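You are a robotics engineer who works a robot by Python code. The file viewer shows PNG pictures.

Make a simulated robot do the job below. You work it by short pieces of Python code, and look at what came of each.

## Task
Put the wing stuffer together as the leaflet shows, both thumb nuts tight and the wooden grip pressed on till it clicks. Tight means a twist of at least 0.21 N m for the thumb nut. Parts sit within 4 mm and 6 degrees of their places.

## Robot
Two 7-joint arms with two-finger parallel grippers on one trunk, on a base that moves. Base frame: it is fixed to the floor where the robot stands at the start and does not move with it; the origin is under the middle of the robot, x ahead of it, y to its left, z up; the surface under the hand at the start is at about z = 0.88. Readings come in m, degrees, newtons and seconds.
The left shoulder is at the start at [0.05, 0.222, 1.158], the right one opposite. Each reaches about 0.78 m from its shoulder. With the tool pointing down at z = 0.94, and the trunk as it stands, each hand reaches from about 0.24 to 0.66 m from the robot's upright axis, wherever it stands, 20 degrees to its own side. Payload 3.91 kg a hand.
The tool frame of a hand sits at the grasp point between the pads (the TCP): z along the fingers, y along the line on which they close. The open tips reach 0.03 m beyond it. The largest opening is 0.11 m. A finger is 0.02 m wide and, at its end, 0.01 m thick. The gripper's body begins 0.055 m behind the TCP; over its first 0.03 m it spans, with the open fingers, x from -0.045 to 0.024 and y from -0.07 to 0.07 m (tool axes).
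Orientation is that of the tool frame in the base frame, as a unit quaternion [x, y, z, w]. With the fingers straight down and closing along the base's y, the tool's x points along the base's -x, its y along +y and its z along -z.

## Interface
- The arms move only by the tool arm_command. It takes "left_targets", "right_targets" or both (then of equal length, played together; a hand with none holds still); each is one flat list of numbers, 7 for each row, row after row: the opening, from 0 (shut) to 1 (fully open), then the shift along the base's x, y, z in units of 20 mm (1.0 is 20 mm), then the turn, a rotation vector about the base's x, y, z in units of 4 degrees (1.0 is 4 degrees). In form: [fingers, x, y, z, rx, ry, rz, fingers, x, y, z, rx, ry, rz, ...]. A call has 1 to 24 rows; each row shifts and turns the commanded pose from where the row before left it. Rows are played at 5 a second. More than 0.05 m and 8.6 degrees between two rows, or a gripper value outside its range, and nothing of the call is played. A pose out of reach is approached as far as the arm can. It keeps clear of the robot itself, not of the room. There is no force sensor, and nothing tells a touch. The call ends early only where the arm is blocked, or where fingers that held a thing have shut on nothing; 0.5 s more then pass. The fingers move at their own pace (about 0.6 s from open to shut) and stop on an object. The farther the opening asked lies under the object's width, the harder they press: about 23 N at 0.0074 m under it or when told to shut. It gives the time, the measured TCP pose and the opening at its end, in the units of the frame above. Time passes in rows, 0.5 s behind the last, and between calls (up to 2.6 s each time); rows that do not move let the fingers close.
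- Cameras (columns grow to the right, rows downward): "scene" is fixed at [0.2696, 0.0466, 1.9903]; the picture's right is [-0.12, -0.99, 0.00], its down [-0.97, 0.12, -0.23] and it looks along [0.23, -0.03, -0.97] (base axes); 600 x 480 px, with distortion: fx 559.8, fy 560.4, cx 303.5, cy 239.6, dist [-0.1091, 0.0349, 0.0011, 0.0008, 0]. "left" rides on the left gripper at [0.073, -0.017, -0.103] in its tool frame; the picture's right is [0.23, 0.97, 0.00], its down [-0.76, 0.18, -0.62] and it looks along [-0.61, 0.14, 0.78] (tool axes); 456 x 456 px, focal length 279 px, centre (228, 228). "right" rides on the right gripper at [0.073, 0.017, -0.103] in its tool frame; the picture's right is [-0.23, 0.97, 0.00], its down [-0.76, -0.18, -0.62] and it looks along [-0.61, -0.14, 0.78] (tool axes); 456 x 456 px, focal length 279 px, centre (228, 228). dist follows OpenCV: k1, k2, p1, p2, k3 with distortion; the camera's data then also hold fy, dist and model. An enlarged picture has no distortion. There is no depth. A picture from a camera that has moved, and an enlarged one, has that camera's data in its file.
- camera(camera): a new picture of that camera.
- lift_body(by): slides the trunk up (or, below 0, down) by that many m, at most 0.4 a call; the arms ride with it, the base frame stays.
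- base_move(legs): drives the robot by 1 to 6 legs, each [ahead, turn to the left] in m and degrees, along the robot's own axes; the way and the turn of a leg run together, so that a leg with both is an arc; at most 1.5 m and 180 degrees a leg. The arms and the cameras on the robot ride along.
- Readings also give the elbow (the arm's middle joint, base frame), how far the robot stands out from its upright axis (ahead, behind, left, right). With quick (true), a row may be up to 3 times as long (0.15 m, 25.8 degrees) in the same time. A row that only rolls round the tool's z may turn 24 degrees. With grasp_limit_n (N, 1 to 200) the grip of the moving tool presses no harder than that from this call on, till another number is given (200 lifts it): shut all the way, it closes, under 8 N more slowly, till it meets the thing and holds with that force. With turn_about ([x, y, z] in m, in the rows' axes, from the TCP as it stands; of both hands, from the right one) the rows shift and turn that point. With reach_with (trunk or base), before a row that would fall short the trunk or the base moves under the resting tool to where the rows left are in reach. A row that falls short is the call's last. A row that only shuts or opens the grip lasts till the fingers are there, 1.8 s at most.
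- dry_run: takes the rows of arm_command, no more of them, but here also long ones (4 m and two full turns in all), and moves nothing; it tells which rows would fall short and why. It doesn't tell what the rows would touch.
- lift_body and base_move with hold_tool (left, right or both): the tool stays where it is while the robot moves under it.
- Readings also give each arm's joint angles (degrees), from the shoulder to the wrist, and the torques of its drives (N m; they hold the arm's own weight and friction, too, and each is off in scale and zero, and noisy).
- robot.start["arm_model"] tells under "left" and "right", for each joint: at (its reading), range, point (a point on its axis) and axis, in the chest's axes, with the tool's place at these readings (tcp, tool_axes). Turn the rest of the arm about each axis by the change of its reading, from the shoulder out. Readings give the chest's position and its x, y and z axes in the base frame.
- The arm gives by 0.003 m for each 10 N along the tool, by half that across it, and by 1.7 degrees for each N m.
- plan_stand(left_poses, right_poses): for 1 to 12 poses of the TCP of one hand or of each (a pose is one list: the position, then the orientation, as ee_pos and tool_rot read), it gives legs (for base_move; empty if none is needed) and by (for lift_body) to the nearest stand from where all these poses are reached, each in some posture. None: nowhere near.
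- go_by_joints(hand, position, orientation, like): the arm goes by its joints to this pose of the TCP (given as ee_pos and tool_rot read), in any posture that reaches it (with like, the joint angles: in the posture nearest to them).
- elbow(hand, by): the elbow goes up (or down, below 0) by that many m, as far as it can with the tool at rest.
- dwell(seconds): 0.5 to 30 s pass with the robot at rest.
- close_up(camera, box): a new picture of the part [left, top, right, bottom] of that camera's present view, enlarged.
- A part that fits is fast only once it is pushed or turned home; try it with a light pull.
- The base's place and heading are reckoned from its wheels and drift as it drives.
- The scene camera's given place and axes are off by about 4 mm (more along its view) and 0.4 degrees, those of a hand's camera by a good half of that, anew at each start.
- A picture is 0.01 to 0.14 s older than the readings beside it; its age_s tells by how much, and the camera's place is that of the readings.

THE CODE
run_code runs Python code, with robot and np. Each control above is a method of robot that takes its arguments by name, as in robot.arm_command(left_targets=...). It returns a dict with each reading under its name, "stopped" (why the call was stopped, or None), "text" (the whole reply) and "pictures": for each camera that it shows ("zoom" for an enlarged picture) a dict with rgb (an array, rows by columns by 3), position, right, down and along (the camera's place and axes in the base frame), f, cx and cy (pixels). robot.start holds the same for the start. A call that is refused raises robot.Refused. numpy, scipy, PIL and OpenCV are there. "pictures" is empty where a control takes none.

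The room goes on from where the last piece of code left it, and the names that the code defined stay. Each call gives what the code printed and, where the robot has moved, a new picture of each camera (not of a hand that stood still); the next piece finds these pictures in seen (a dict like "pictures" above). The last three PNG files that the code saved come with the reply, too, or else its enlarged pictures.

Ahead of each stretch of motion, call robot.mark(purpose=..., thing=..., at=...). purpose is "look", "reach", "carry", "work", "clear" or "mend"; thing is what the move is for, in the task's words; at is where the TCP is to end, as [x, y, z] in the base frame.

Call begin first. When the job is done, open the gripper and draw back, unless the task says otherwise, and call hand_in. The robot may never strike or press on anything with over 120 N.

Request:
begin()

```text
The code runs in /workdir/runs/start0.
t: 0.0
left_ee_pos: [0.2469, 0.1313, 1.2664]
left_tool_rot: [-0.001, 1.0, -0.002, 0.0]
left_opening: 0.1102
left_joint angles: [134.2, 38.3, -75.0, 109.9, -38.9, 112.3, -92.5]
left_joint torques: [7.83, -2.33, 3.52, -3.63, -0.09, 0.02, 0.01]
left_elbow: [0.2231, 0.3924, 1.3349]
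right_ee_pos: [0.3146, -0.1328, 1.149]
right_tool_rot: [0.002, 1.0, 0.0, -0.001]
right_opening: 0.1098
right_joint angles: [110.3, 41.2, -73.9, 118.9, -61.3, 107.0, -95.5]
right_joint torques: [9.16, -0.64, 5.45, -2.52, 0.24, -0.11, 0.05]
right_elbow: [0.2719, -0.4012, 1.2439]
trunk travel left (down, up): [-0.4, 0.083]
robot x, y, heading: [0.0009, -0.0022, 0.4]
stands out: [0.359, 0.293, 0.456, 0.469]
chest position: [-0.0001, -0.0004, 1.157]
chest axes: [[1.0, 0.0, 0.0], [0.0, 1.0, 0.0], [0.0, 0.0, 1.0]]
at 0 s; pictures: scene, right, left
```

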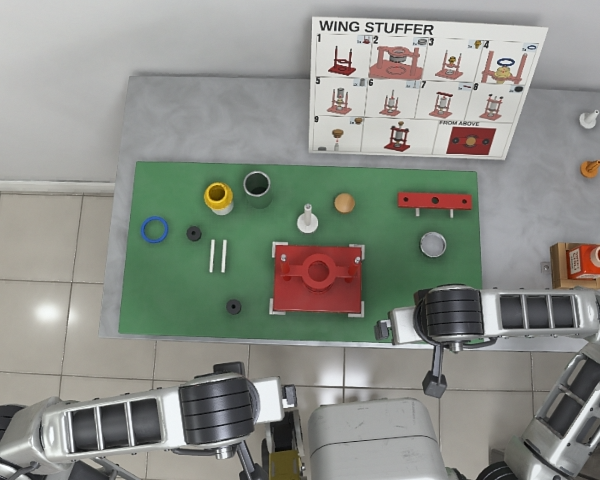

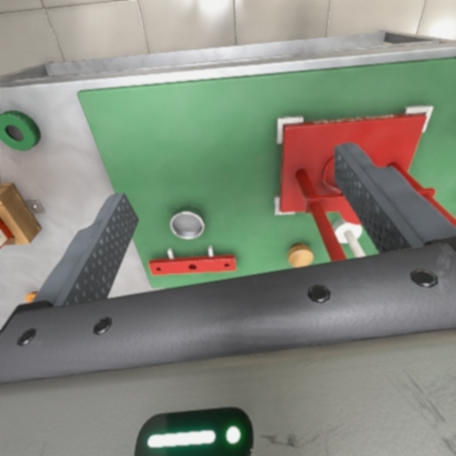

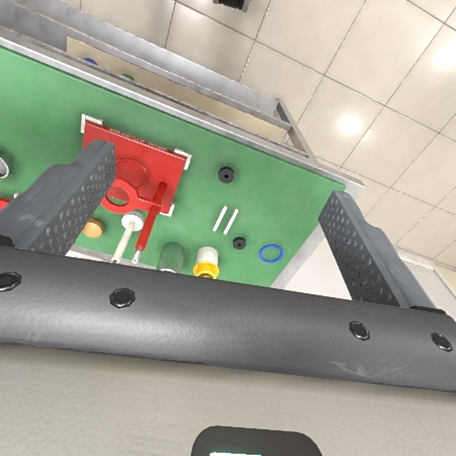

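```python
from PIL import Image
def cu(cam, box, name=None):
    r = robot.close_up(camera=cam, box=box)
    p = r['pictures']['zoom']
    if name: Image.fromarray(p['rgb']).save(name)
    return p
p=cu('scene',[300,10,550,170],'a.png'); print(p['rgb'].shape, {k:v for k,v in p.items() if k!='rgb'})
p=cu('scene',[310,30,430,125],'b.png')
p=cu('scene',[420,30,540,125],'c.png')
print(robot.start.keys()); print(robot.start['arm_model'])
```

```text
(479, 600, 3) {'position': array([0.2696, 0.0466, 1.9903]), 'right': array([-0.1236, -0.9923,  0.    ]), 'down': array([-0.9657,  0.1203, -0.2301]), 'along': array([ 0.2284, -0.0284, -0.9732]), 'f': 1293.8, 'cx': 8.4, 'cy': 594.0, 'age_s': 0.109}
dict_keys(['stopped', 'text', 't', 'left_ee_pos', 'left_tool_rot', 'left_opening', 'left_joint angles', 'left_joint torques', 'left_elbow', 'right_ee_pos', 'right_tool_rot', 'right_opening', 'right_joint angles', 'right_joint torques', 'right_elbow', 'trunk travel left (down, up)', 'robot x, y, heading', 'stands out', 'chest position', 'chest axes', 'pictures', 'arm_model'])
{'left': {'at': [134.25, 38.29, -75.02, 109.89, -38.91, 112.25, -92.53], 'range': [[-66.0, 170.0], [-23.0, 147.0], [-147.0, 147.0], [2.0, 144.0], [-164.0, 164.0], [-115.0, 115.0], [-172.0, 172.0]], 'point': [[0.05, 0.1578, 0.0], [0.05, 0.2222, 0.0], [0.1002, 0.2776, 0.0489], [0.2223, 0.3915, 0.175], [0.2385, 0.3128, 0.2245], [0.2467, 0.1319, 0.299], [0.2468, 0.1318, 0.244]], 'axis': [[0.0, -1.0, 0.0], [-0.6978, 0.0, 0.7163], [-0.5623, -0.6196, -0.5477], [0.7888, -0.2029, -0.5802], [-0.0423, 0.9238, -0.3805], [0.9989, 0.046, 0.0007], [-0.0008, 0.0019, 1.0]], 'slides': [False, False, False, False, False, False, False], 'tcp': [0.2469, 0.1315, 0.109], 'tool_axes': [[-1.0, -0.0018, -0.0008], [-0.0018, 1.0, -0.0019], [0.0008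, -0.0019, -1.0]]}, 'right': {'at': [110.26, 41.16, -73.92, 118.93, -61.27, 107.0, -95.54], 'range': [[-66.0, 170.0], [-23.0, 147.0], [-147.0, 147.0], [2.0, 144.0], [-164.0, 164.0], [-115.0, 115.0], [-172.0, 172.0]], 'point': [[0.05, -0.1578, 0.0], [0.05, -0.2222, 0.0], [0.1131, -0.281, 0.0233], [0.2701, -0.4036, 0.0872], [0.296, -0.3205, 0.1234], [0.3143, -0.1341, 0.1807], [0.3143, -0.1341, 0.1257]], 'axis': [[0.0, -1.0, 0.0], [0.3463, 0.0, -0.9381], [0.7063, -0.6581, 0.2607], [-0.5037, -0.2085, 0.8383], [0.0937, 0.9515, 0.293], [-0.9952, 0.0981, -0.0002], [0.0003, 0.0006, -1.0]], 'slides': [False, False, False, False, False, False, False], 'tcp': [0.3144, -0.134, -0.0093], 'tool_axes': [[-1.0, 0.0015, -0.0003], [0.0015, 1.0, 0.0006], [0.0003, 0.0006, -1.0]]}}
at 0 s; pictures: a.png, b.png, c.png
```

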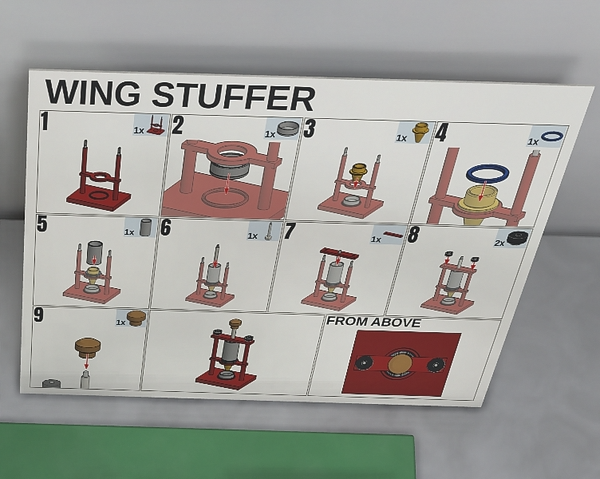

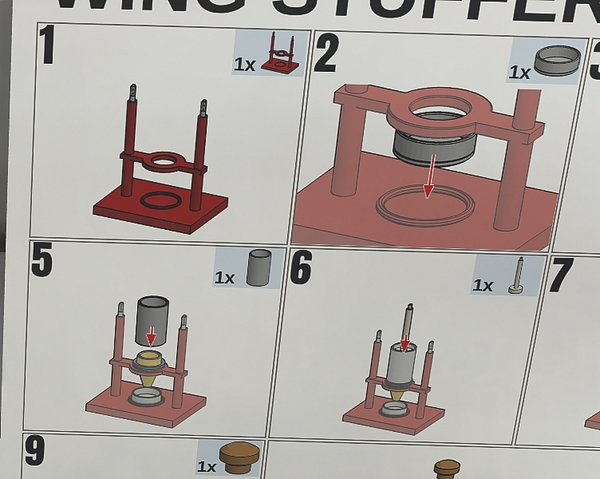

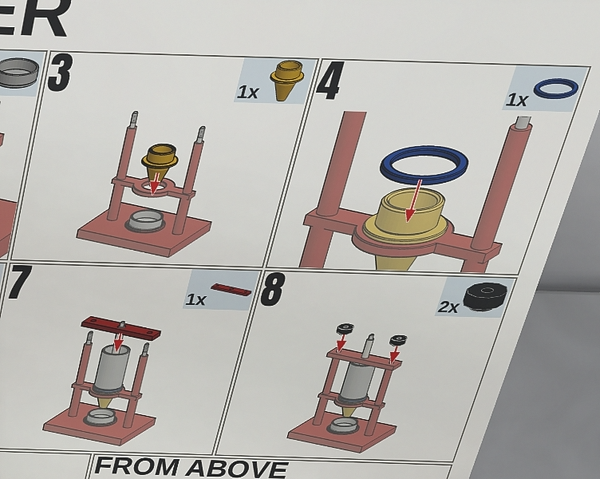

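```python
p=cu('scene',[310,110,375,160],'a.png')
p=cu('scene',[368,110,433,160],'b.png')
p=cu('scene',[435,112,505,162],'c.png')
```

```text
at 0 s; pictures: a.png, b.png, c.png
```

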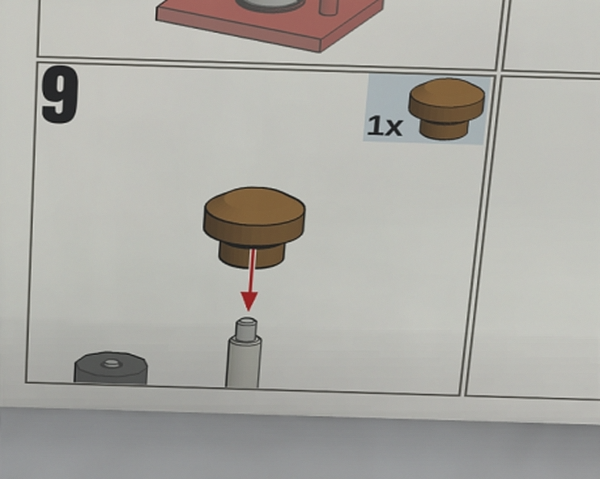

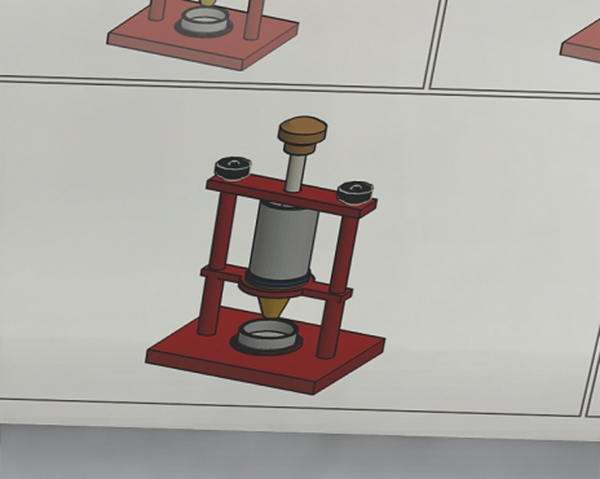

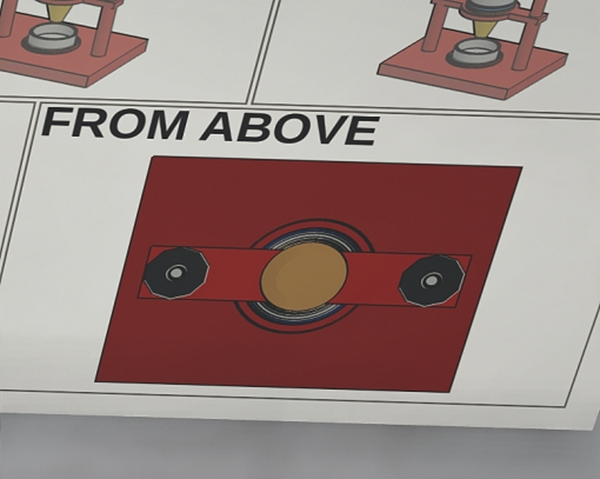

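```python
p=cu('scene',[130,160,290,290],'a.png')
p=cu('scene',[255,185,385,325],'b.png')
p=cu('scene',[380,175,490,270],'c.png')
```

```text
at 0 s; pictures: a.png, b.png, c.png
```

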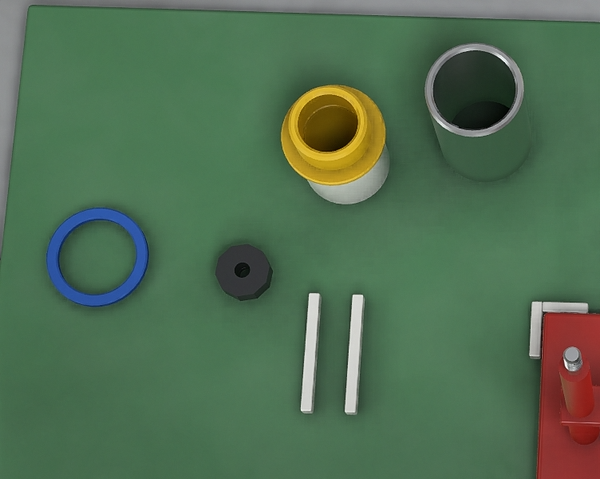

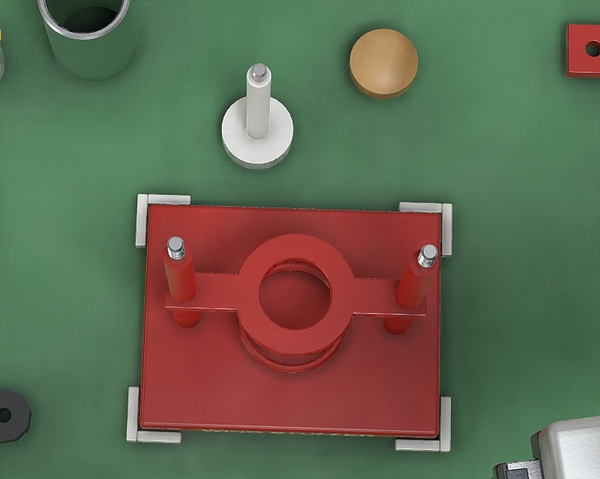

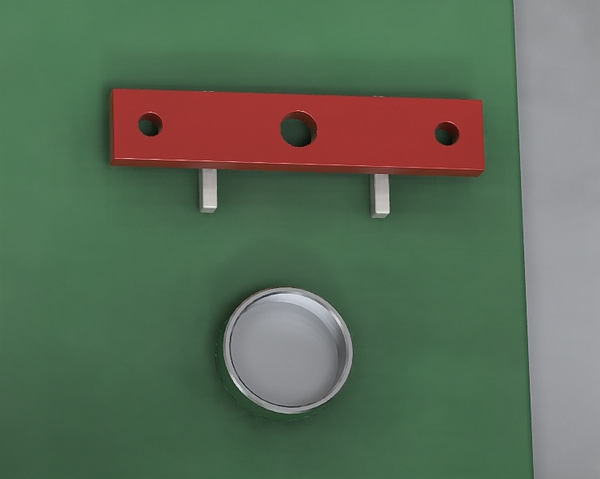

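```python
p=cu('scene',[368,33,430,83],'a.png')
p=cu('scene',[425,36,487,86],'b.png')
p=cu('scene',[476,38,538,88],'c.png')
```

```text
at 0 s; pictures: a.png, b.png, c.png
```

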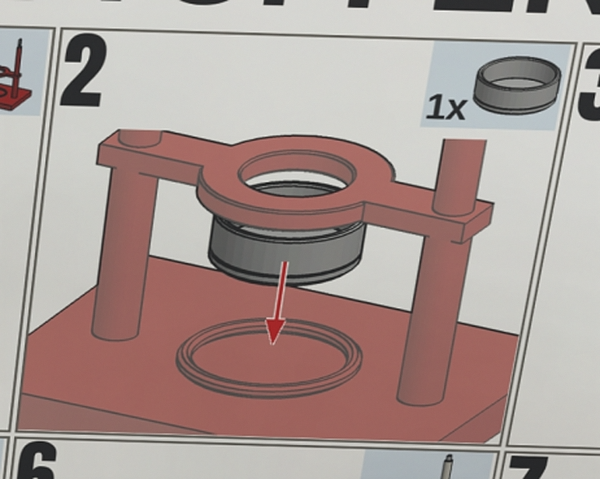

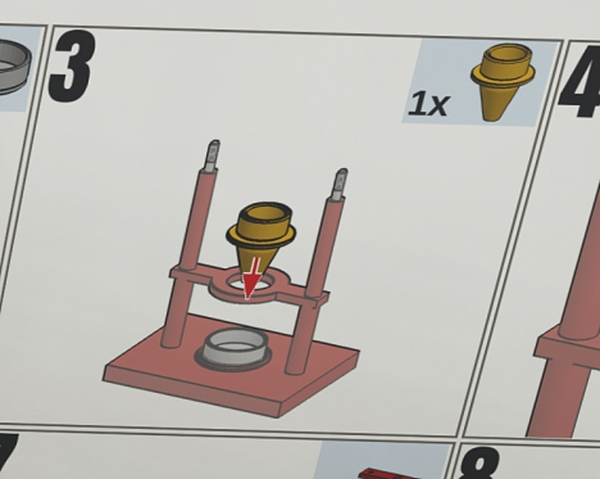

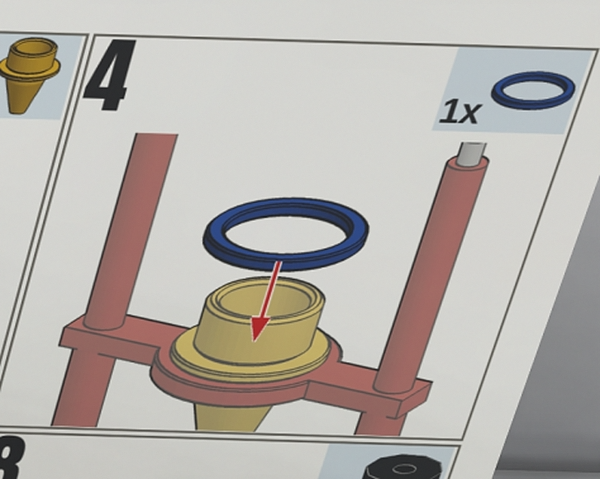

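```python
p=cu('scene',[312,75,372,120],'a.png')
p=cu('scene',[365,77,425,122],'b.png')
p=cu('scene',[420,77,520,127],'c.png')
```

```text
at 0 s; pictures: a.png, b.png, c.png
```

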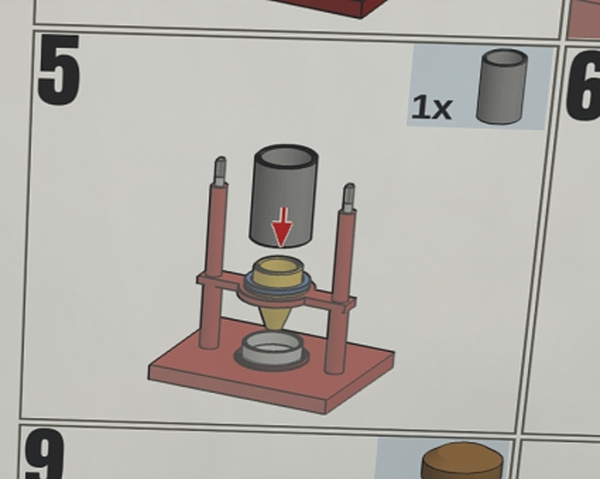

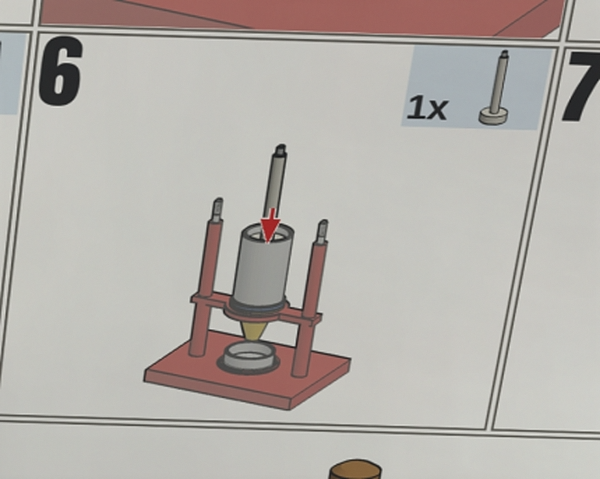

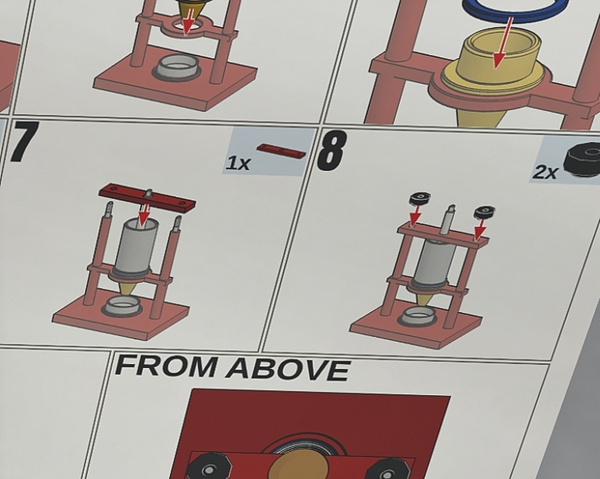

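```python
p=cu('left',[150,150,300,300],'a.png')
p=cu('left',[70,110,220,275],'b.png')
p=cu('right',[140,190,250,300],'c.png')
```

```text
at 0 s; pictures: a.png, b.png, c.png
```

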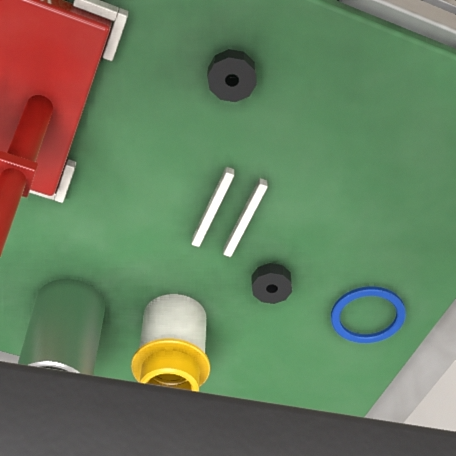

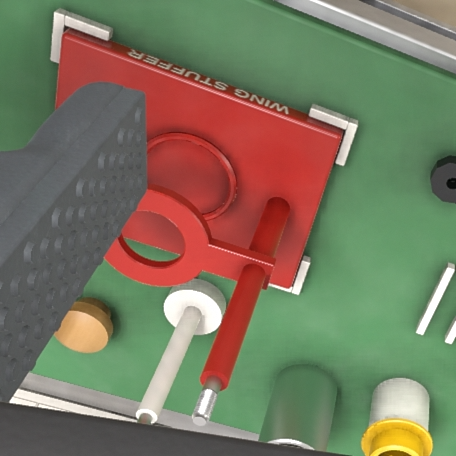

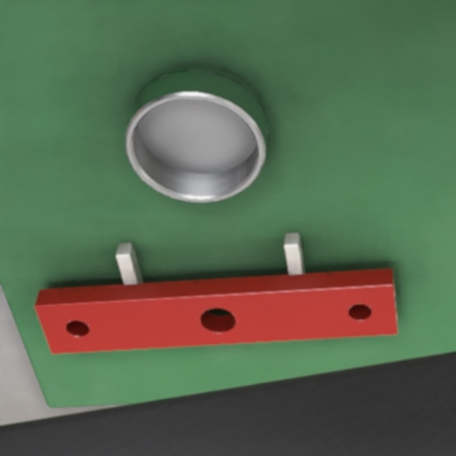

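```python
import cv2
from scipy.spatial.transform import Rotation as Rot
from scipy.optimize import least_squares
np.set_printoptions(precision=4, suppress=True, linewidth=160)
def ray(p,u,v):
    d=np.array(p['along'])+np.array(p['right'])*(u-p['cx'])/p['f']+np.array(p['down'])*(v-p['cy'])/p['f']
    return np.array(p['position'],float), d/np.linalg.norm(d)
def atz(p,u,v,z):
    o,d=ray(p,u,v); return o+d*(z-o[2])/d[2]
def proj(p,X):
    X=np.atleast_2d(np.array(X,float))-np.array(p['position'])
    M=np.linalg.inv(np.array([p['right'],p['down'],p['along']]).T)
    c=X@M.T
    return np.c_[p['cx']+p['f']*c[:,0]/c[:,2], p['cy']+p['f']*c[:,1]/c[:,2]]
def tri(*obs):
    A=np.zeros((3,3));b=np.zeros(3);rs=[]
    for p,u,v in obs:
        o,d=ray(p,u,v);M=np.eye(3)-np.outer(d,d);A+=M;b+=M@o;rs.append((o,M))
    X=np.linalg.solve(A,b)
    return X,[round(float(np.linalg.norm(M@(X-o)))*1000,1) for o,M in rs]
def save(p,name,scale=1):
    im=p['rgb'] if isinstance(p,dict) else p
    if scale!=1: im=cv2.resize(im,None,fx=scale,fy=scale,interpolation=cv2.INTER_CUBIC)
    Image.fromarray(im).save(name)
V={}
V['s_frame']=cu('scene',[265,232,375,322],'a.png')
V['l_frame']=cu('left',[100,175,195,270],'b.png')
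V['r_frame']=cu('right',[270,100,456,286],'c.png')
for k in V: print(k,{a:b for a,b in V[k].items() if a!='rgb'})
```

```text
s_frame {'position': array([0.2696, 0.0466, 1.9903]), 'right': array([-0.1236, -0.9923,  0.    ]), 'down': array([-0.9657,  0.1203, -0.2301]), 'along': array([ 0.2284, -0.0284, -0.9732]), 'f': 2970.4, 'cx': 212.1, 'cy': 40.4, 'age_s': 0.109}
l_frame {'position': array([0.1735, 0.1144, 1.3699]), 'right': array([-0.2288,  0.9734, -0.0011]), 'down': array([0.7613, 0.1796, 0.6231]), 'along': array([ 0.6068,  0.1417, -0.7821]), 'f': 1340.6, 'cx': 614.4, 'cy': 254.4, 'age_s': 0.14}
r_frame {'position': array([ 0.2419, -0.1167,  1.2512]), 'right': array([0.2304, 0.9731, 0.0002]), 'down': array([ 0.7603, -0.1802,  0.6241]), 'along': array([ 0.6073, -0.1436, -0.7814]), 'f': 684.7, 'cx': -103.0, 'cy': 313.8, 'age_s': 0.12}
at 0 s; pictures: a.png, b.png, c.png
```

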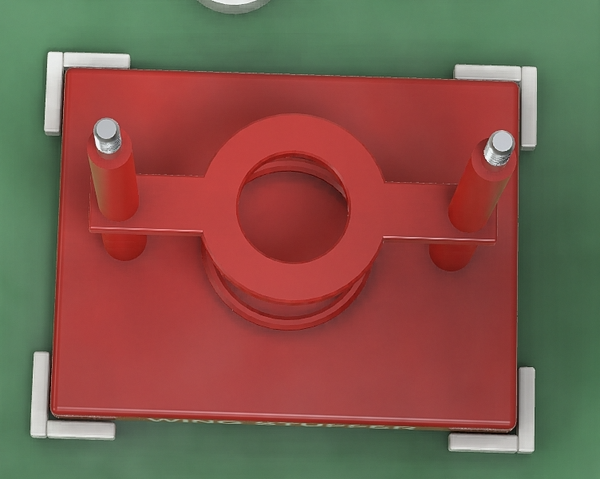

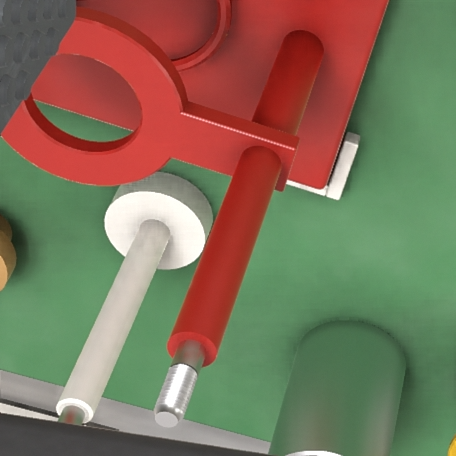

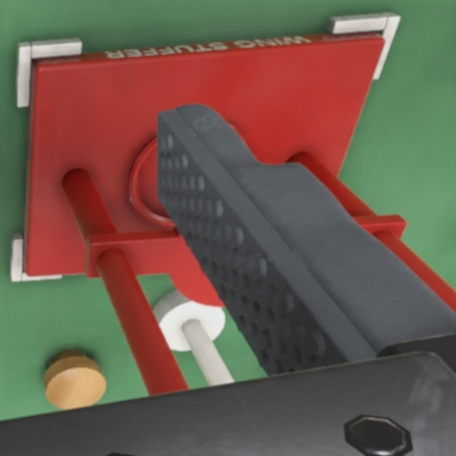

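```python
V['s_noz']=cu('scene',[190,160,290,240],'a.png')
V['s_ring']=cu('scene',[135,205,235,285],'b.png')
V['s_nut']=cu('scene',[195,250,295,330],'c.png')
```

```text
at 0 s; pictures: a.png, b.png, c.png
```

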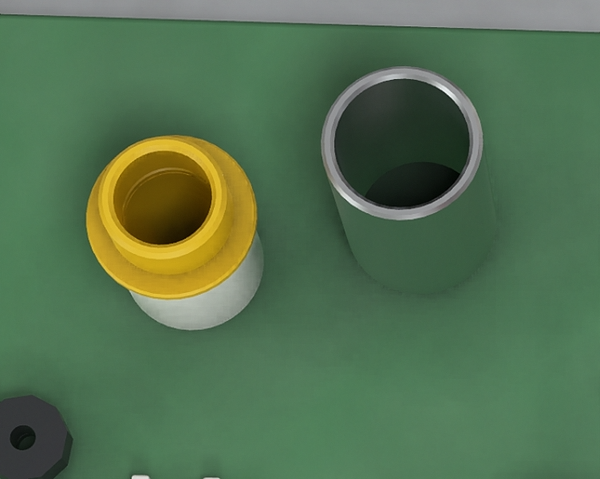

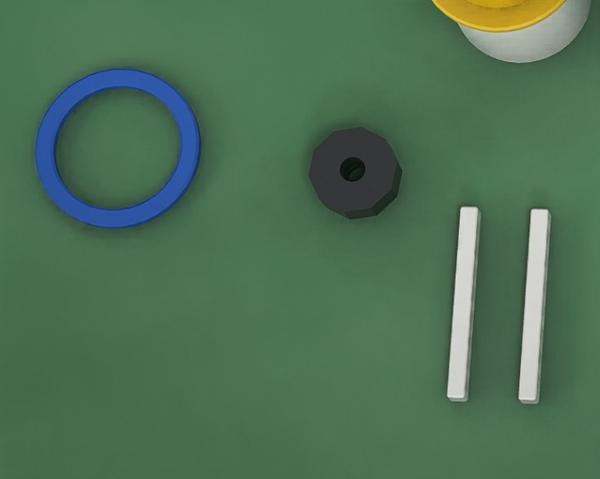

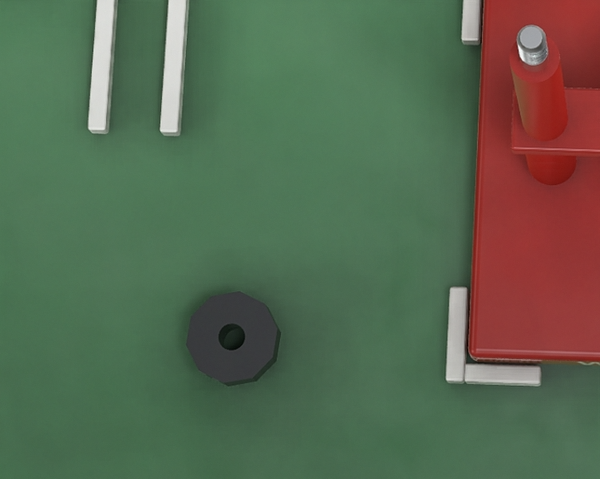

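```python
V['s_pl']=cu('scene',[280,180,370,252],'a.png')
V['s_bar']=cu('scene',[385,182,485,262],'b.png')
V['r_bar']=cu('right',[145,195,245,295],'c.png')
```

```text
at 0 s; pictures: a.png, b.png, c.png
```

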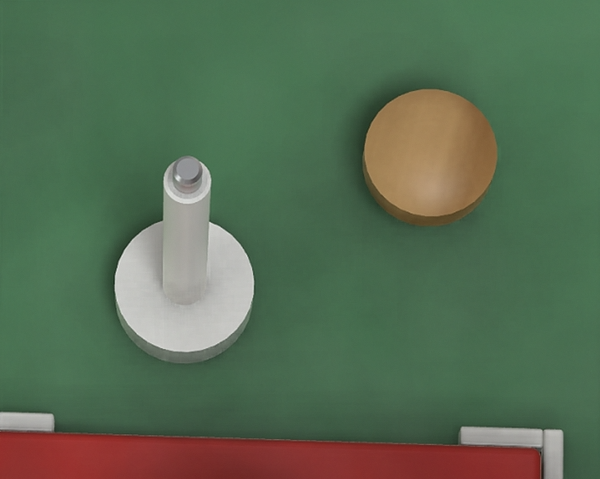

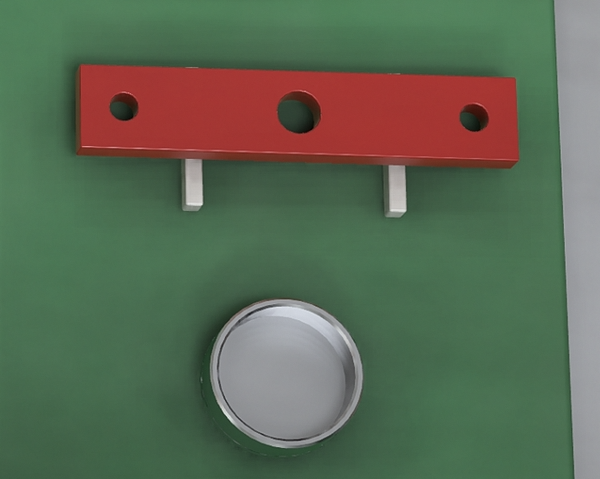

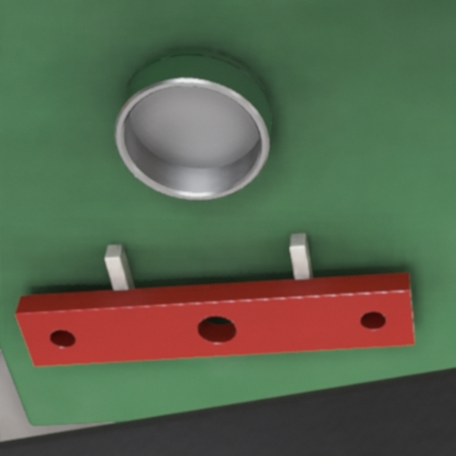

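```python
V['l_noz']=cu('left',[150,205,230,285],'a.png')
V['l_ring']=cu('left',[208,195,288,275],'b.png')
V['l_nut']=cu('left',[155,135,245,225],'c.png')
```

```text
at 0 s; pictures: a.png, b.png, c.png
```

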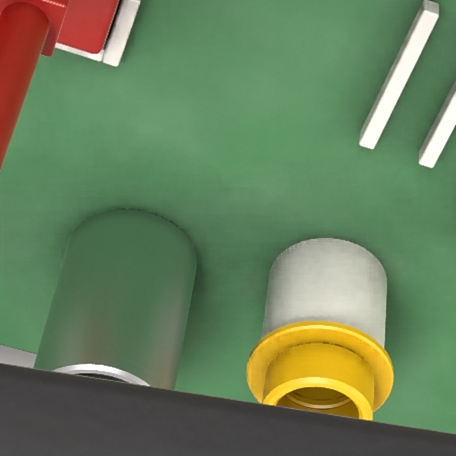

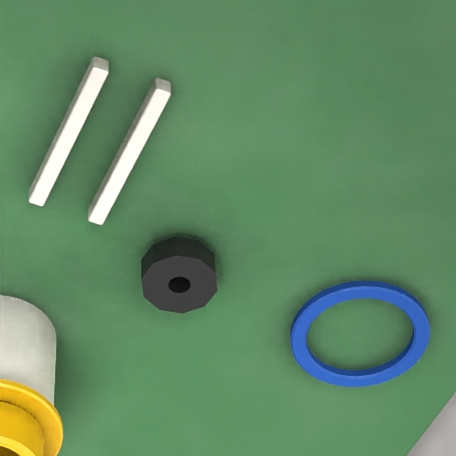

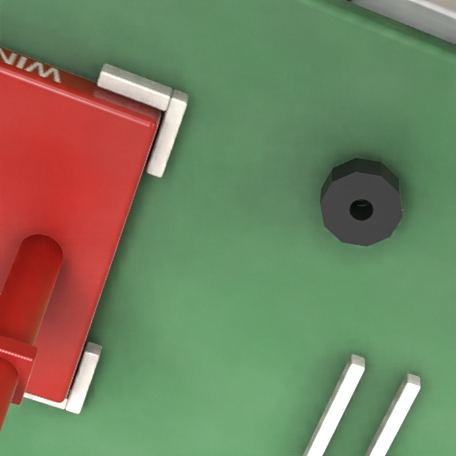

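```python
V['l_base']=cu('left',[75,108,165,198],'a.png')
V['l_grip']=cu('left',[72,190,152,270],'b.png')
V['r_grip']=cu('right',[270,175,370,275],'c.png')
```

```text
at 0 s; pictures: a.png, b.png, c.png
```

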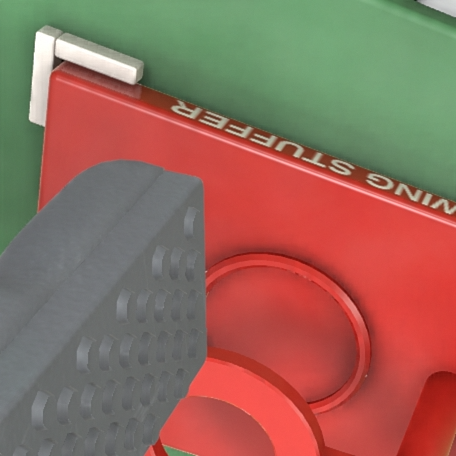

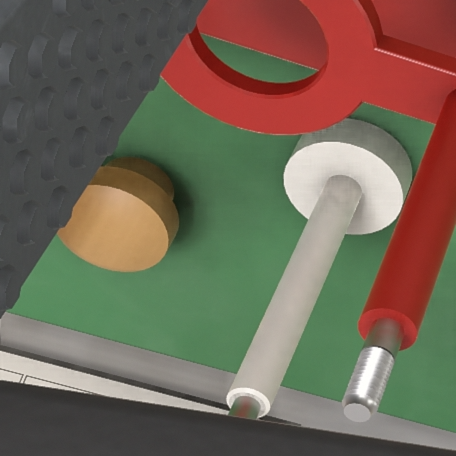

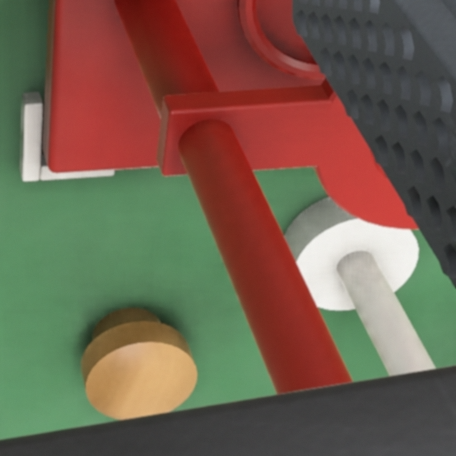

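```python
C={
'nutA':[('s_ring',352,169),('l_ring',179.5,284.5)],
'nutB':[('s_nut',231.5,336.5),('l_nut',361.5,209.5)],
'ring':[('s_ring',117,147),('l_ring',361,336)],
'studL':[('s_frame',105.5,129),('l_grip',357,412)],
'h1':[('s_bar',123.5,106),('r_bar',373,320)],
'h2':[('s_bar',299,111.5),('r_bar',216.5,329.5)],
'h3':[('s_bar',474,117.5),('r_bar',62.5,338.5)],
'dish':[('s_bar',286.5,373),('r_bar',193,139)],
'pdisc':[('s_pl',184,285),('l_grip',343,187),('r_grip',356,265)],
'pshoulder':[('s_pl',187,180),('l_grip',248,403)],
'grip':[('s_pl',430.5,153),('l_grip',113,228),('r_grip',141,381)],
'rail1far':[('s_ring',470,208),('l_ring',95,222)],
'rail2far':[('s_ring',540,210),('l_ring',36,204)],
'rail1near':[('s_ring',456,397),('l_ring',162,91)],
'rail2near':[('s_ring',528,399),('l_ring',99,69)],
'brNL':[('s_frame',31,436),('l_nut',187,101),('r_frame',400,16)],
'brNR':[('s_frame',534,451),('l_base',36,32),('r_frame',19,46)],
'brFL':[('s_frame',48,52),('l_frame',338,198)],
'brFR':[('s_frame',537,67),('r_grip',22,181)],
'baseNL':[('s_frame',53,412),('l_nut',156,126),('r_frame',384,39)],
'baseNR':[('s_frame',515,425),('l_base',52,73),('r_frame',35,66)],
'baseFR':[('s_frame',519,83),('r_grip',51,171)],
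'baseFL':[('s_frame',66,69),('l_frame',324,189)],
'shelfNL':[('s_frame',89,228),('l_frame',295,149),('r_frame',406,223)],
'shelfNR':[('s_frame',496,239),('r_grip',170,111)],
'postL':[('s_frame',110,150),('l_grip',388,329)],
}
for k,o in C.items():
    X,e=tri(*[(V[n],u,v) for n,u,v in o]); print(k,X,e)
```

```text
nutA [0.5602 0.2299 0.9226] [0.3, 0.3]
nutB [0.4066 0.1652 0.9223] [0.4, 0.4]
ring [0.5809 0.3103 0.9103] [0.4, 0.4]
studL [0.4513 0.0564 1.1176] [0.2, 0.2]
h1 [ 0.5784 -0.1986  0.9191] [0.2, 0.2]
h2 [ 0.5689 -0.257   0.92  ] [0.5, 0.5]
h3 [ 0.5595 -0.315   0.9206] [0.8, 0.8]
dish [ 0.4793 -0.2361  0.9216] [0.6, 0.6]
pdisc [0.5554 0.0024 0.9167] [1.1, 1.2, 1.1]
pshoulder [0.5542 0.0033 1.0275] [0.3, 0.3]
grip [ 0.5837 -0.0747  0.9275] [0.7, 1.5, 1.0]
rail1far [0.5441 0.1933 0.9146] [0.4, 0.4]
rail2far [0.5404 0.1701 0.9148] [0.5, 0.5]
rail1near [0.4806 0.2031 0.9148] [0.1, 0.1]
rail2near [0.4772 0.1797 0.914 ] [0.2, 0.2]
brNL [0.3877 0.0983 0.9046] [2.0, 1.2, 1.5]
brNR [ 0.3586 -0.0823  0.9083] [1.3, 0.8, 1.1]
brFL [0.5258 0.0765 0.912 ] [0.2, 0.2]
brFR [ 0.4982 -0.1044  0.9099] [0.5, 0.5]
baseNL [0.3949 0.0892 0.9118] [2.3, 2.2, 1.5]
baseNR [ 0.3683 -0.0762  0.9135] [1.3, 0.9, 1.1]
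baseFR [ 0.4914 -0.0955  0.9168] [0.0, 0.0]
baseFL [0.517  0.0707 0.9192] [0.5, 0.5]
shelfNL [0.4457 0.0664 0.9914] [1.8, 1.5, 1.4]
shelfNR [ 0.4232 -0.0701  0.993 ] [0.5, 0.5]
postL [0.4502 0.0564 1.0911] [0.5, 0.5]
at 0 s; pictures: none, as the robot has not moved
```

```python
V['r_f1']=cu('right',[10,180,160,330],'a.png')
V['l_f2']=cu('left',[300,180,450,330],'b.png')
V['s_rg']=cu('scene',[365,275,505,405],'c.png')
```

```text
at 0 s; pictures: a.png, b.png, c.png
```

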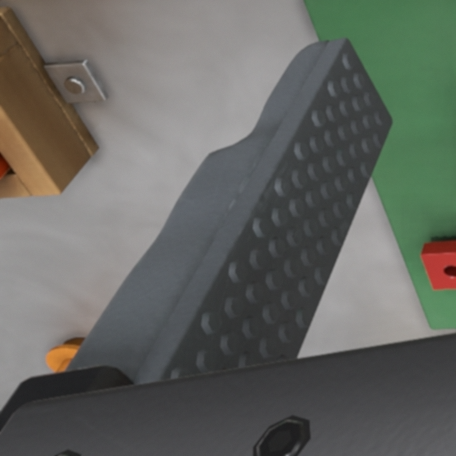

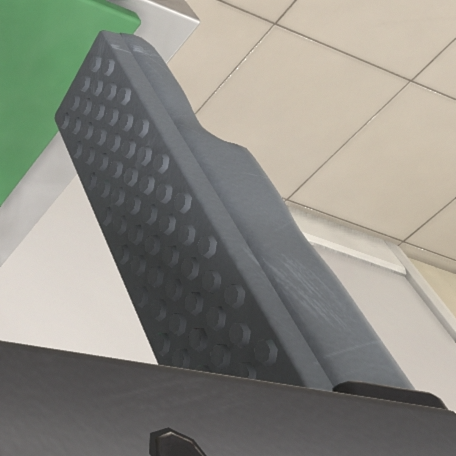

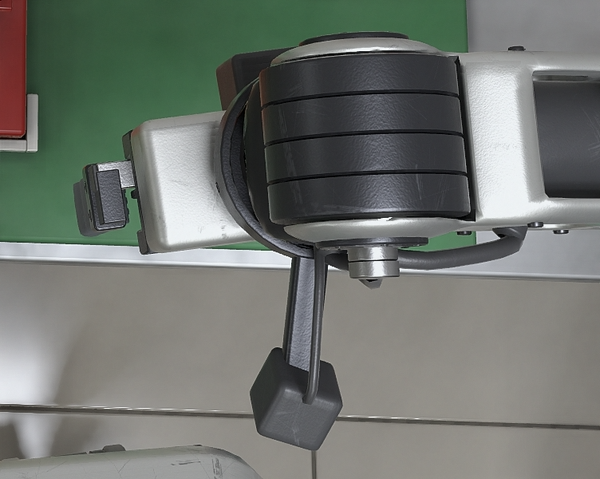

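```python
S0=robot.start
def pose(r,h): return np.array(r[h+'_ee_pos'],float), Rot.from_quat(r[h+'_tool_rot'])
def totool(p,u,v,P,R,axis,val):
    o,d=ray(p,u,v); o=R.inv().apply(o-P); d=R.inv().apply(d)
    return o+d*(val-o[axis])/d[axis]
P,R=pose(S0,'right')
for uv in [(347,38),(393,121),(298,357),(160,380)]: print('R pad',totool(V['r_f1'],*uv,P,R,1,-0.0549))
for uv in [(333,38),(310,43),(290,62),(252,133),(210,153),(155,243),(72,365)]: print('R side',totool(V['r_f1'],*uv,P,R,0,0.01))
for uv in [(158,113),(158,197)]: print('R pad2',totool(V['r_frame'],*uv,P,R,1,0.0549))
for uv in [(248,385),(258,433),(315,450),(342,405),(275,348)]: print('R cam',totool(V['s_rg'],*uv,P,R,2,-0.115))
for uv in [(232,55),(140,122),(160,250),(215,150)]: print('R body',totool(V['s_rg'],*uv,P,R,2,-0.11))
P,R=pose(S0,'left')
for uv in [(102,31),(54,119),(158,364),(312,386)]: print('L pad',totool(V['l_f2'],*uv,P,R,1,0.0551))
for uv in [(203,179),(207,357)]: print('L pad2',totool(V['l_base'],*uv,P,R,1,-0.0551))
V['s_lg']=cu('scene',[160,350,320,478],'a.png')
V['s_all']=cu('scene',[90,130,510,380],'b.png')
V['r_tab']=cu('right',[0,20,230,250],'c.png')
```

```text
R pad [ 0.0099 -0.0549  0.0244]
R pad [-0.0088 -0.0549  0.0248]
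R pad [-0.0092 -0.0549 -0.0289]
R pad [ 0.0098 -0.0549 -0.046 ]
R side [ 0.01   -0.0578  0.0254]
R side [ 0.01   -0.0622  0.0253]
R side [ 0.01   -0.064   0.0199]
R side [ 0.01   -0.0628 -0.0002]
R side [ 0.01   -0.0684 -0.0034]
R side [ 0.01   -0.0677 -0.0225]
R side [ 0.01   -0.0682 -0.0419]
R pad2 [0.0074 0.0549 0.0315]
R pad2 [-0.012   0.0549  0.0311]
R cam [ 0.0763  0.0319 -0.115 ]
R cam [ 0.0927  0.0312 -0.115 ]
R cam [ 0.1007  0.0125 -0.115 ]
R cam [ 0.0869  0.0004 -0.115 ]
R cam [ 0.065   0.0203 -0.115 ]
R body [-0.0397  0.0169 -0.11  ]
R body [-0.0195  0.0542 -0.11  ]
R body [ 0.0265  0.0542 -0.11  ]
R body [-0.0063  0.0288 -0.11  ]
L pad [0.0115 0.0551 0.0247]
L pad [-0.0083  0.0551  0.0248]
L pad [-0.0083  0.0551 -0.0313]
L pad [ 0.0121  0.0551 -0.0491]
L pad2 [ 0.0149 -0.0551  0.0181]
L pad2 [-0.0032 -0.0551  0.0182]
at 0 s; pictures: a.png, b.png, c.png
```

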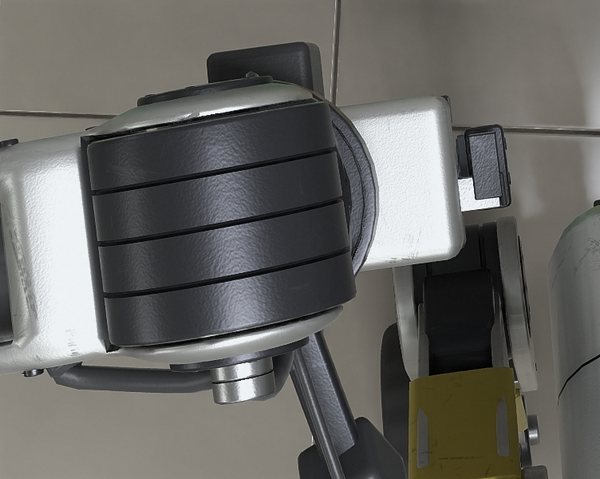

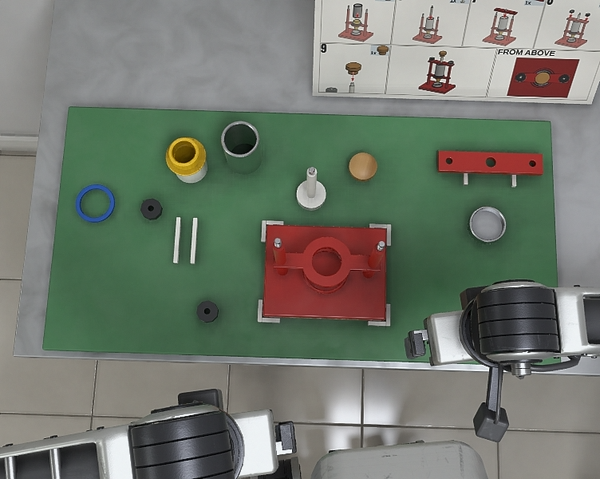

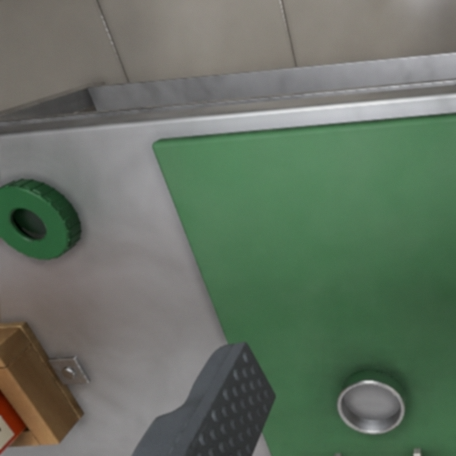

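```python
from scipy.ndimage import map_coordinates, gaussian_filter
for k,p in V.items(): p['cam']={'s':'scene','l':'left','r':'right'}[k[0]]
def camR(p):
    M=np.array([p['right'],p['down'],p['along']],float).T
    U,_,Vt=np.linalg.svd(M); return U@Vt
# nominal mounts
def mount(h):
    s=-1 if h=='left' else 1
    a=np.arcsin(0.2296); b=np.arcsin(0.6236)
    right=np.array([-s*np.sin(a),np.cos(a),0]); hor=np.array([-np.cos(a),-s*np.sin(a),0])
    along=hor*np.sin(b)+np.array([0,0,np.cos(b)]); down=np.cross(along,right)
    return np.array([0.073,s*0.017,-0.103]), np.array([right,down,along]).T
def tool_from_cam(p,h):
    t,M=mount(h); R=camR(p)@M.T; return np.array(p['position'])-R@t, Rot.from_matrix(R)
for h in ('left','right'):
    print(mount(h)[1].T); P,R=tool_from_cam(S0['pictures'][h],h); print(P,R.as_quat())
def rough(view,pts,z):
    X=np.array([atz(V[view],u,v,z) for u,v in pts])
    A=np.c_[2*X[:,:2],np.ones(len(X))]; s=np.linalg.lstsq(A,(X[:,:2]**2).sum(1),rcond=None)[0]
    return np.r_[s[:2],z,np.sqrt(s[2]+s[0]**2+s[1]**2)]
print('barrel top out',rough('s_noz',[(321,143),(483,143),(402,67),(402,219)],0.985))
print('barrel top in',rough('s_noz',[(335,143),(470,143),(402,79),(402,207)],0.985))
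print('collar top in',rough('s_noz',[(113,198),(213,198),(163,151),(163,245)],0.975))
print('collar top out',rough('s_noz',[(99,198),(227,198),(163,137),(163,259)],0.975))
print('flange',rough('s_noz',[(86,217),(257,217),(172,135),(170,297)],0.96))
print('ring out',rough('s_ring',[(36,148),(200,146),(118,69),(116,226)],0.910))
print('ring in',rough('s_ring',[(54,148),(181,146),(118,86),(116,209)],0.910))
print('dish out',rough('s_bar',[(210,373),(364,373),(286,298),(288,448)],0.922))
print('shelf in',rough('s_frame',[(237,207),(351,207),(294,151),(294,263)],0.992))
print('shelf out',rough('s_frame',[(206,176),(383,181),(294,113),(294,298)],0.992))
print('seat out',rough('s_frame',[(207,275),(290,330),(363,288)],0.919))
print('disc',rough('s_pl',[(114,285),(254,285),(184,352)],0.917))
print('grip',rough('s_pl',[(364,153),(497,153),(430,89),(430,217)],0.928))
print('studR',atz(V['s_frame'],501,141,1.1176),'studL',atz(V['s_frame'],105.5,129,1.1176))
print('mat corner',tri((V['r_tab'],153,143),(V['s_all'],560,368)))
```

```text
[[ 0.2296  0.9733  0.    ]
 [-0.7609  0.1795 -0.6236]
 [-0.6069  0.1432  0.7817]]
[0.2465 0.1312 1.2669] [ 0.0004  1.     -0.0006 -0.0002]
[[-0.2296  0.9733  0.    ]
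 [-0.7609 -0.1795 -0.6236]
 [-0.6069 -0.1432  0.7817]]
[ 0.315  -0.1338  1.1482] [0.0004 1.     0.     0.0003]
barrel top out [0.6246 0.0915 0.985  0.0256]
barrel top in [0.6245 0.0914 0.985  0.0214]
collar top in [0.6191 0.1698 0.975  0.0159]
collar top out [0.6191 0.1698 0.975  0.0205]
flange [0.6179 0.1694 0.96   0.0276]
ring out [0.5811 0.3096 0.91   0.0275]
ring in [0.581  0.3098 0.91   0.0215]
dish out [ 0.4793 -0.2368  0.922   0.0256]
shelf in [ 0.4426 -0.003   0.992   0.0194]
shelf out [ 0.4432 -0.0031  0.992   0.0318]
seat out [ 0.4421 -0.0027  0.919   0.0317]
disc [0.5547 0.003  0.917  0.0209]
grip [ 0.5829 -0.0747  0.928   0.0199]
studR [ 0.433  -0.0609  1.1176] studL [0.4513 0.0562 1.1176]
mat corner (array([ 0.2745, -0.2991,  0.9135]), [2.9, 2.9])
at 0 s; pictures: none, as the robot has not moved
```

```python
W=dict(zm=0.905,
 fx=0.4424,fy=-0.0027,fpsi=np.radians(-9.2),fa=0.0595,zb=0.917,zseat=0.920,rseat_o=0.0305,rseat_i=0.027,zs=0.992,zs0=0.985,rs_i=0.0194,rs_o=0.0318,zp=1.091,rp=0.008,zt=1.1176,rt=0.003,
 dx=0.4793,dy=-0.2366,dz=0.922,dro=0.0256,dri=0.023,
 nx=0.619,ny=0.1698,nz=0.975,nro=0.0205,nri=0.0159,nzf=0.96,nrf=0.0276,nrh=0.023,
 gx=0.581,gy=0.3098,gz=0.910,gro=0.0275,gri=0.0215,
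 bx=0.6246,by=0.0915,bz=0.985,bro=0.0256,bri=0.0214,
 px=0.5547,py=0.003,pz=0.917,pr=0.0209,pzs=1.0275,prs=0.0065,pzt=1.038,prt=0.003,
 kx=0.583,ky=-0.0747,kz=0.928,kr=0.02,kz1=0.917,kr1=0.013,
 cx=0.569,cy=-0.257,cpsi=np.radians(-9.2),cz=0.920,cr0=0.0075,cr1=0.005,
 ax=0.5602,ay=0.2299,az=0.9225,ar=0.0042,ex=0.4066,ey=0.1652)
def uvec(psi): return np.array([-np.sin(psi),np.cos(psi)])
def circ(name,w):
    f=np.array([w['fx'],w['fy']]);u=uvec(w['fpsi'])*w['fa'];c=np.array([w['cx'],w['cy']]);uc=uvec(w['cpsi'])*w['fa']
    d=CIR[name]
    xy={'f':f,'fL':f+u,'fR':f-u,'c':c,'cL':c+uc,'cR':c-uc}.get(d[0])
    if xy is None: xy=np.array([w[d[0]+'x'],w[d[0]+'y']])
    return np.r_[xy,w[d[1]]],w[d[2]]
CIR={'seat_o':('f','zseat','rseat_o'),'seat_i':('f','zseat','rseat_i'),'shelf_i':('f','zs','rs_i'),'shelf_o':('f','zs','rs_o'),'shelf_i0':('f','zs0','rs_i'),
'postL':('fL','zp','rp'),'postR':('fR','zp','rp'),'studL':('fL','zt','rt'),'studR':('fR','zt','rt'),'postL0':('fL','zb','rp'),'postR0':('fR','zb','rp'),
'dish_o':('d','dz','dro'),'dish_i':('d','dz','dri'),'dish_0':('d','zm','dro'),
'noz_i':('n','nz','nri'),'noz_o':('n','nz','nro'),'noz_f':('n','nzf','nrf'),'hold_0':('n','zm','nrh'),
'gas_o':('g','gz','gro'),'gas_i':('g','gz','gri'),'gas_o0':('g','zm','gro'),'gas_i0':('g','zm','gri'),
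'bar_o':('b','bz','bro'),'bar_i':('b','bz','bri'),'bar_0':('b','zm','bro'),'bar_i0':('b','zm','bri'),
'disc':('p','pz','pr'),'disc0':('p','zm','pr'),'psh':('p','pzs','prs'),'ptip':('p','pzt','prt'),
'knob':('k','kz','kr'),'knob1':('k','kz1','kr'),'knob0':('k','zm','kr1'),
'h0':('c','cz','cr0'),'hL':('cL','cz','cr1'),'hR':('cR','cz','cr1'),'nutA':('a','az','ar'),'nutB':('e','az','ar')}
CAL={'scene':np.zeros(6),'left':np.zeros(6),'right':np.zeros(6)}  # shift and turn in the camera's own axes
def cor(p,cal=None):
    c=(cal or CAL)[p['cam']]; R=p.get('_R')
    if R is None: R=p['_R']=camR(p)
    R2=R@Rot.from_rotvec(c[3:6]).as_matrix()
    return dict(position=np.array(p['position'])+R@c[:3],right=R2[:,0],down=R2[:,1],along=R2[:,2],f=p['f'],cx=p['cx'],cy=p['cy'])
def cpts(c,r,a): return c+r*np.c_[np.cos(a),np.sin(a),0*a]
def overlay(view,names,fn,scale=2,pts=True,extra=()):
    p=V[view];q=cor(p);im=cv2.resize(p['rgb'],None,fx=scale,fy=scale,interpolation=cv2.INTER_CUBIC).copy()
    for n in list(names)+list(extra):
        if isinstance(n,str):
            c,r=circ(n,W);X=cpts(c,r,np.radians(np.arange(0,360,6)))
        else: X=n
        for u,v in proj(q,X):
            if abs(u)<5000 and abs(v)<5000: cv2.circle(im,(int(round((u+.5)*scale-.5)),int(round((v+.5)*scale-.5))),1,(0,255,255),-1)
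    if pts:
        for (vw,n),E in EDG.items():
            if vw==view:
                for u,v in E: cv2.circle(im,(int(round((u+.5)*scale-.5)),int(round((v+.5)*scale-.5))),1,(255,0,255),-1)
    Image.fromarray(im).save(fn)
EDG={}
def snap(p,uv,n,k=5,sig=1.0,thr=2.0):
    key='_g%.1f'%sig
    if key not in p: p[key]=gaussian_filter(p['rgb'].astype(float),(sig,sig,0))
    g=p[key];H,Wd=g.shape[:2];s=np.arange(-k,k+.01,0.25);out=[]
    for a,b in zip(uv,n):
        L=a+s[:,None]*b
        if L[:,0].min()<1 or L[:,1].min()<1 or L[:,0].max()>Wd-2 or L[:,1].max()>H-2: continue
        I=np.array([map_coordinates(g[...,ch],[L[:,1],L[:,0]],order=1) for ch in range(3)])
        G=np.linalg.norm(gaussian_filter(np.gradient(I,0.25,axis=1),(0,2)),axis=0);i=int(np.argmax(G))
        if i in(0,len(s)-1) or G[i]<thr: continue
        out.append(L[i])
    return np.array(out).reshape(-1,2)
def edges(view,name,rng,k=5,N=30,sig=1.0):
    # rng: degrees about the direction pointing away from the camera (0 = far side, 180 = near side)
    p=V[view];q=cor(p);c,r=circ(name,W);a0=np.arctan2(*(c-q['position'])[[1,0]])
    if not isinstance(rng,list): rng=[rng]
    a=np.concatenate([a0+np.radians(np.linspace(x,y,max(4,N//len(rng)))) for x,y in rng])
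    uv=proj(q,cpts(c,r,a));t=proj(q,cpts(c,r,a+1e-3))-uv;t/=np.linalg.norm(t,axis=1)[:,None]
    EDG[(view,name)]=snap(p,uv,np.c_[t[:,1],-t[:,0]],k,sig)
overlay('l_noz',['noz_i','noz_o','noz_f','hold_0','bar_o','bar_i','bar_0'],'a.png')
overlay('l_frame',['shelf_i','shelf_o','shelf_i0','seat_o','seat_i','postL','postL0','studL','disc','disc0','psh'],'b.png')
overlay('s_frame',['shelf_i','shelf_o','shelf_i0','seat_o','seat_i','postL','postL0','studL','postR','postR0','studR'],'c.png')
```

```text
at 0 s; pictures: a.png, b.png, c.png
```

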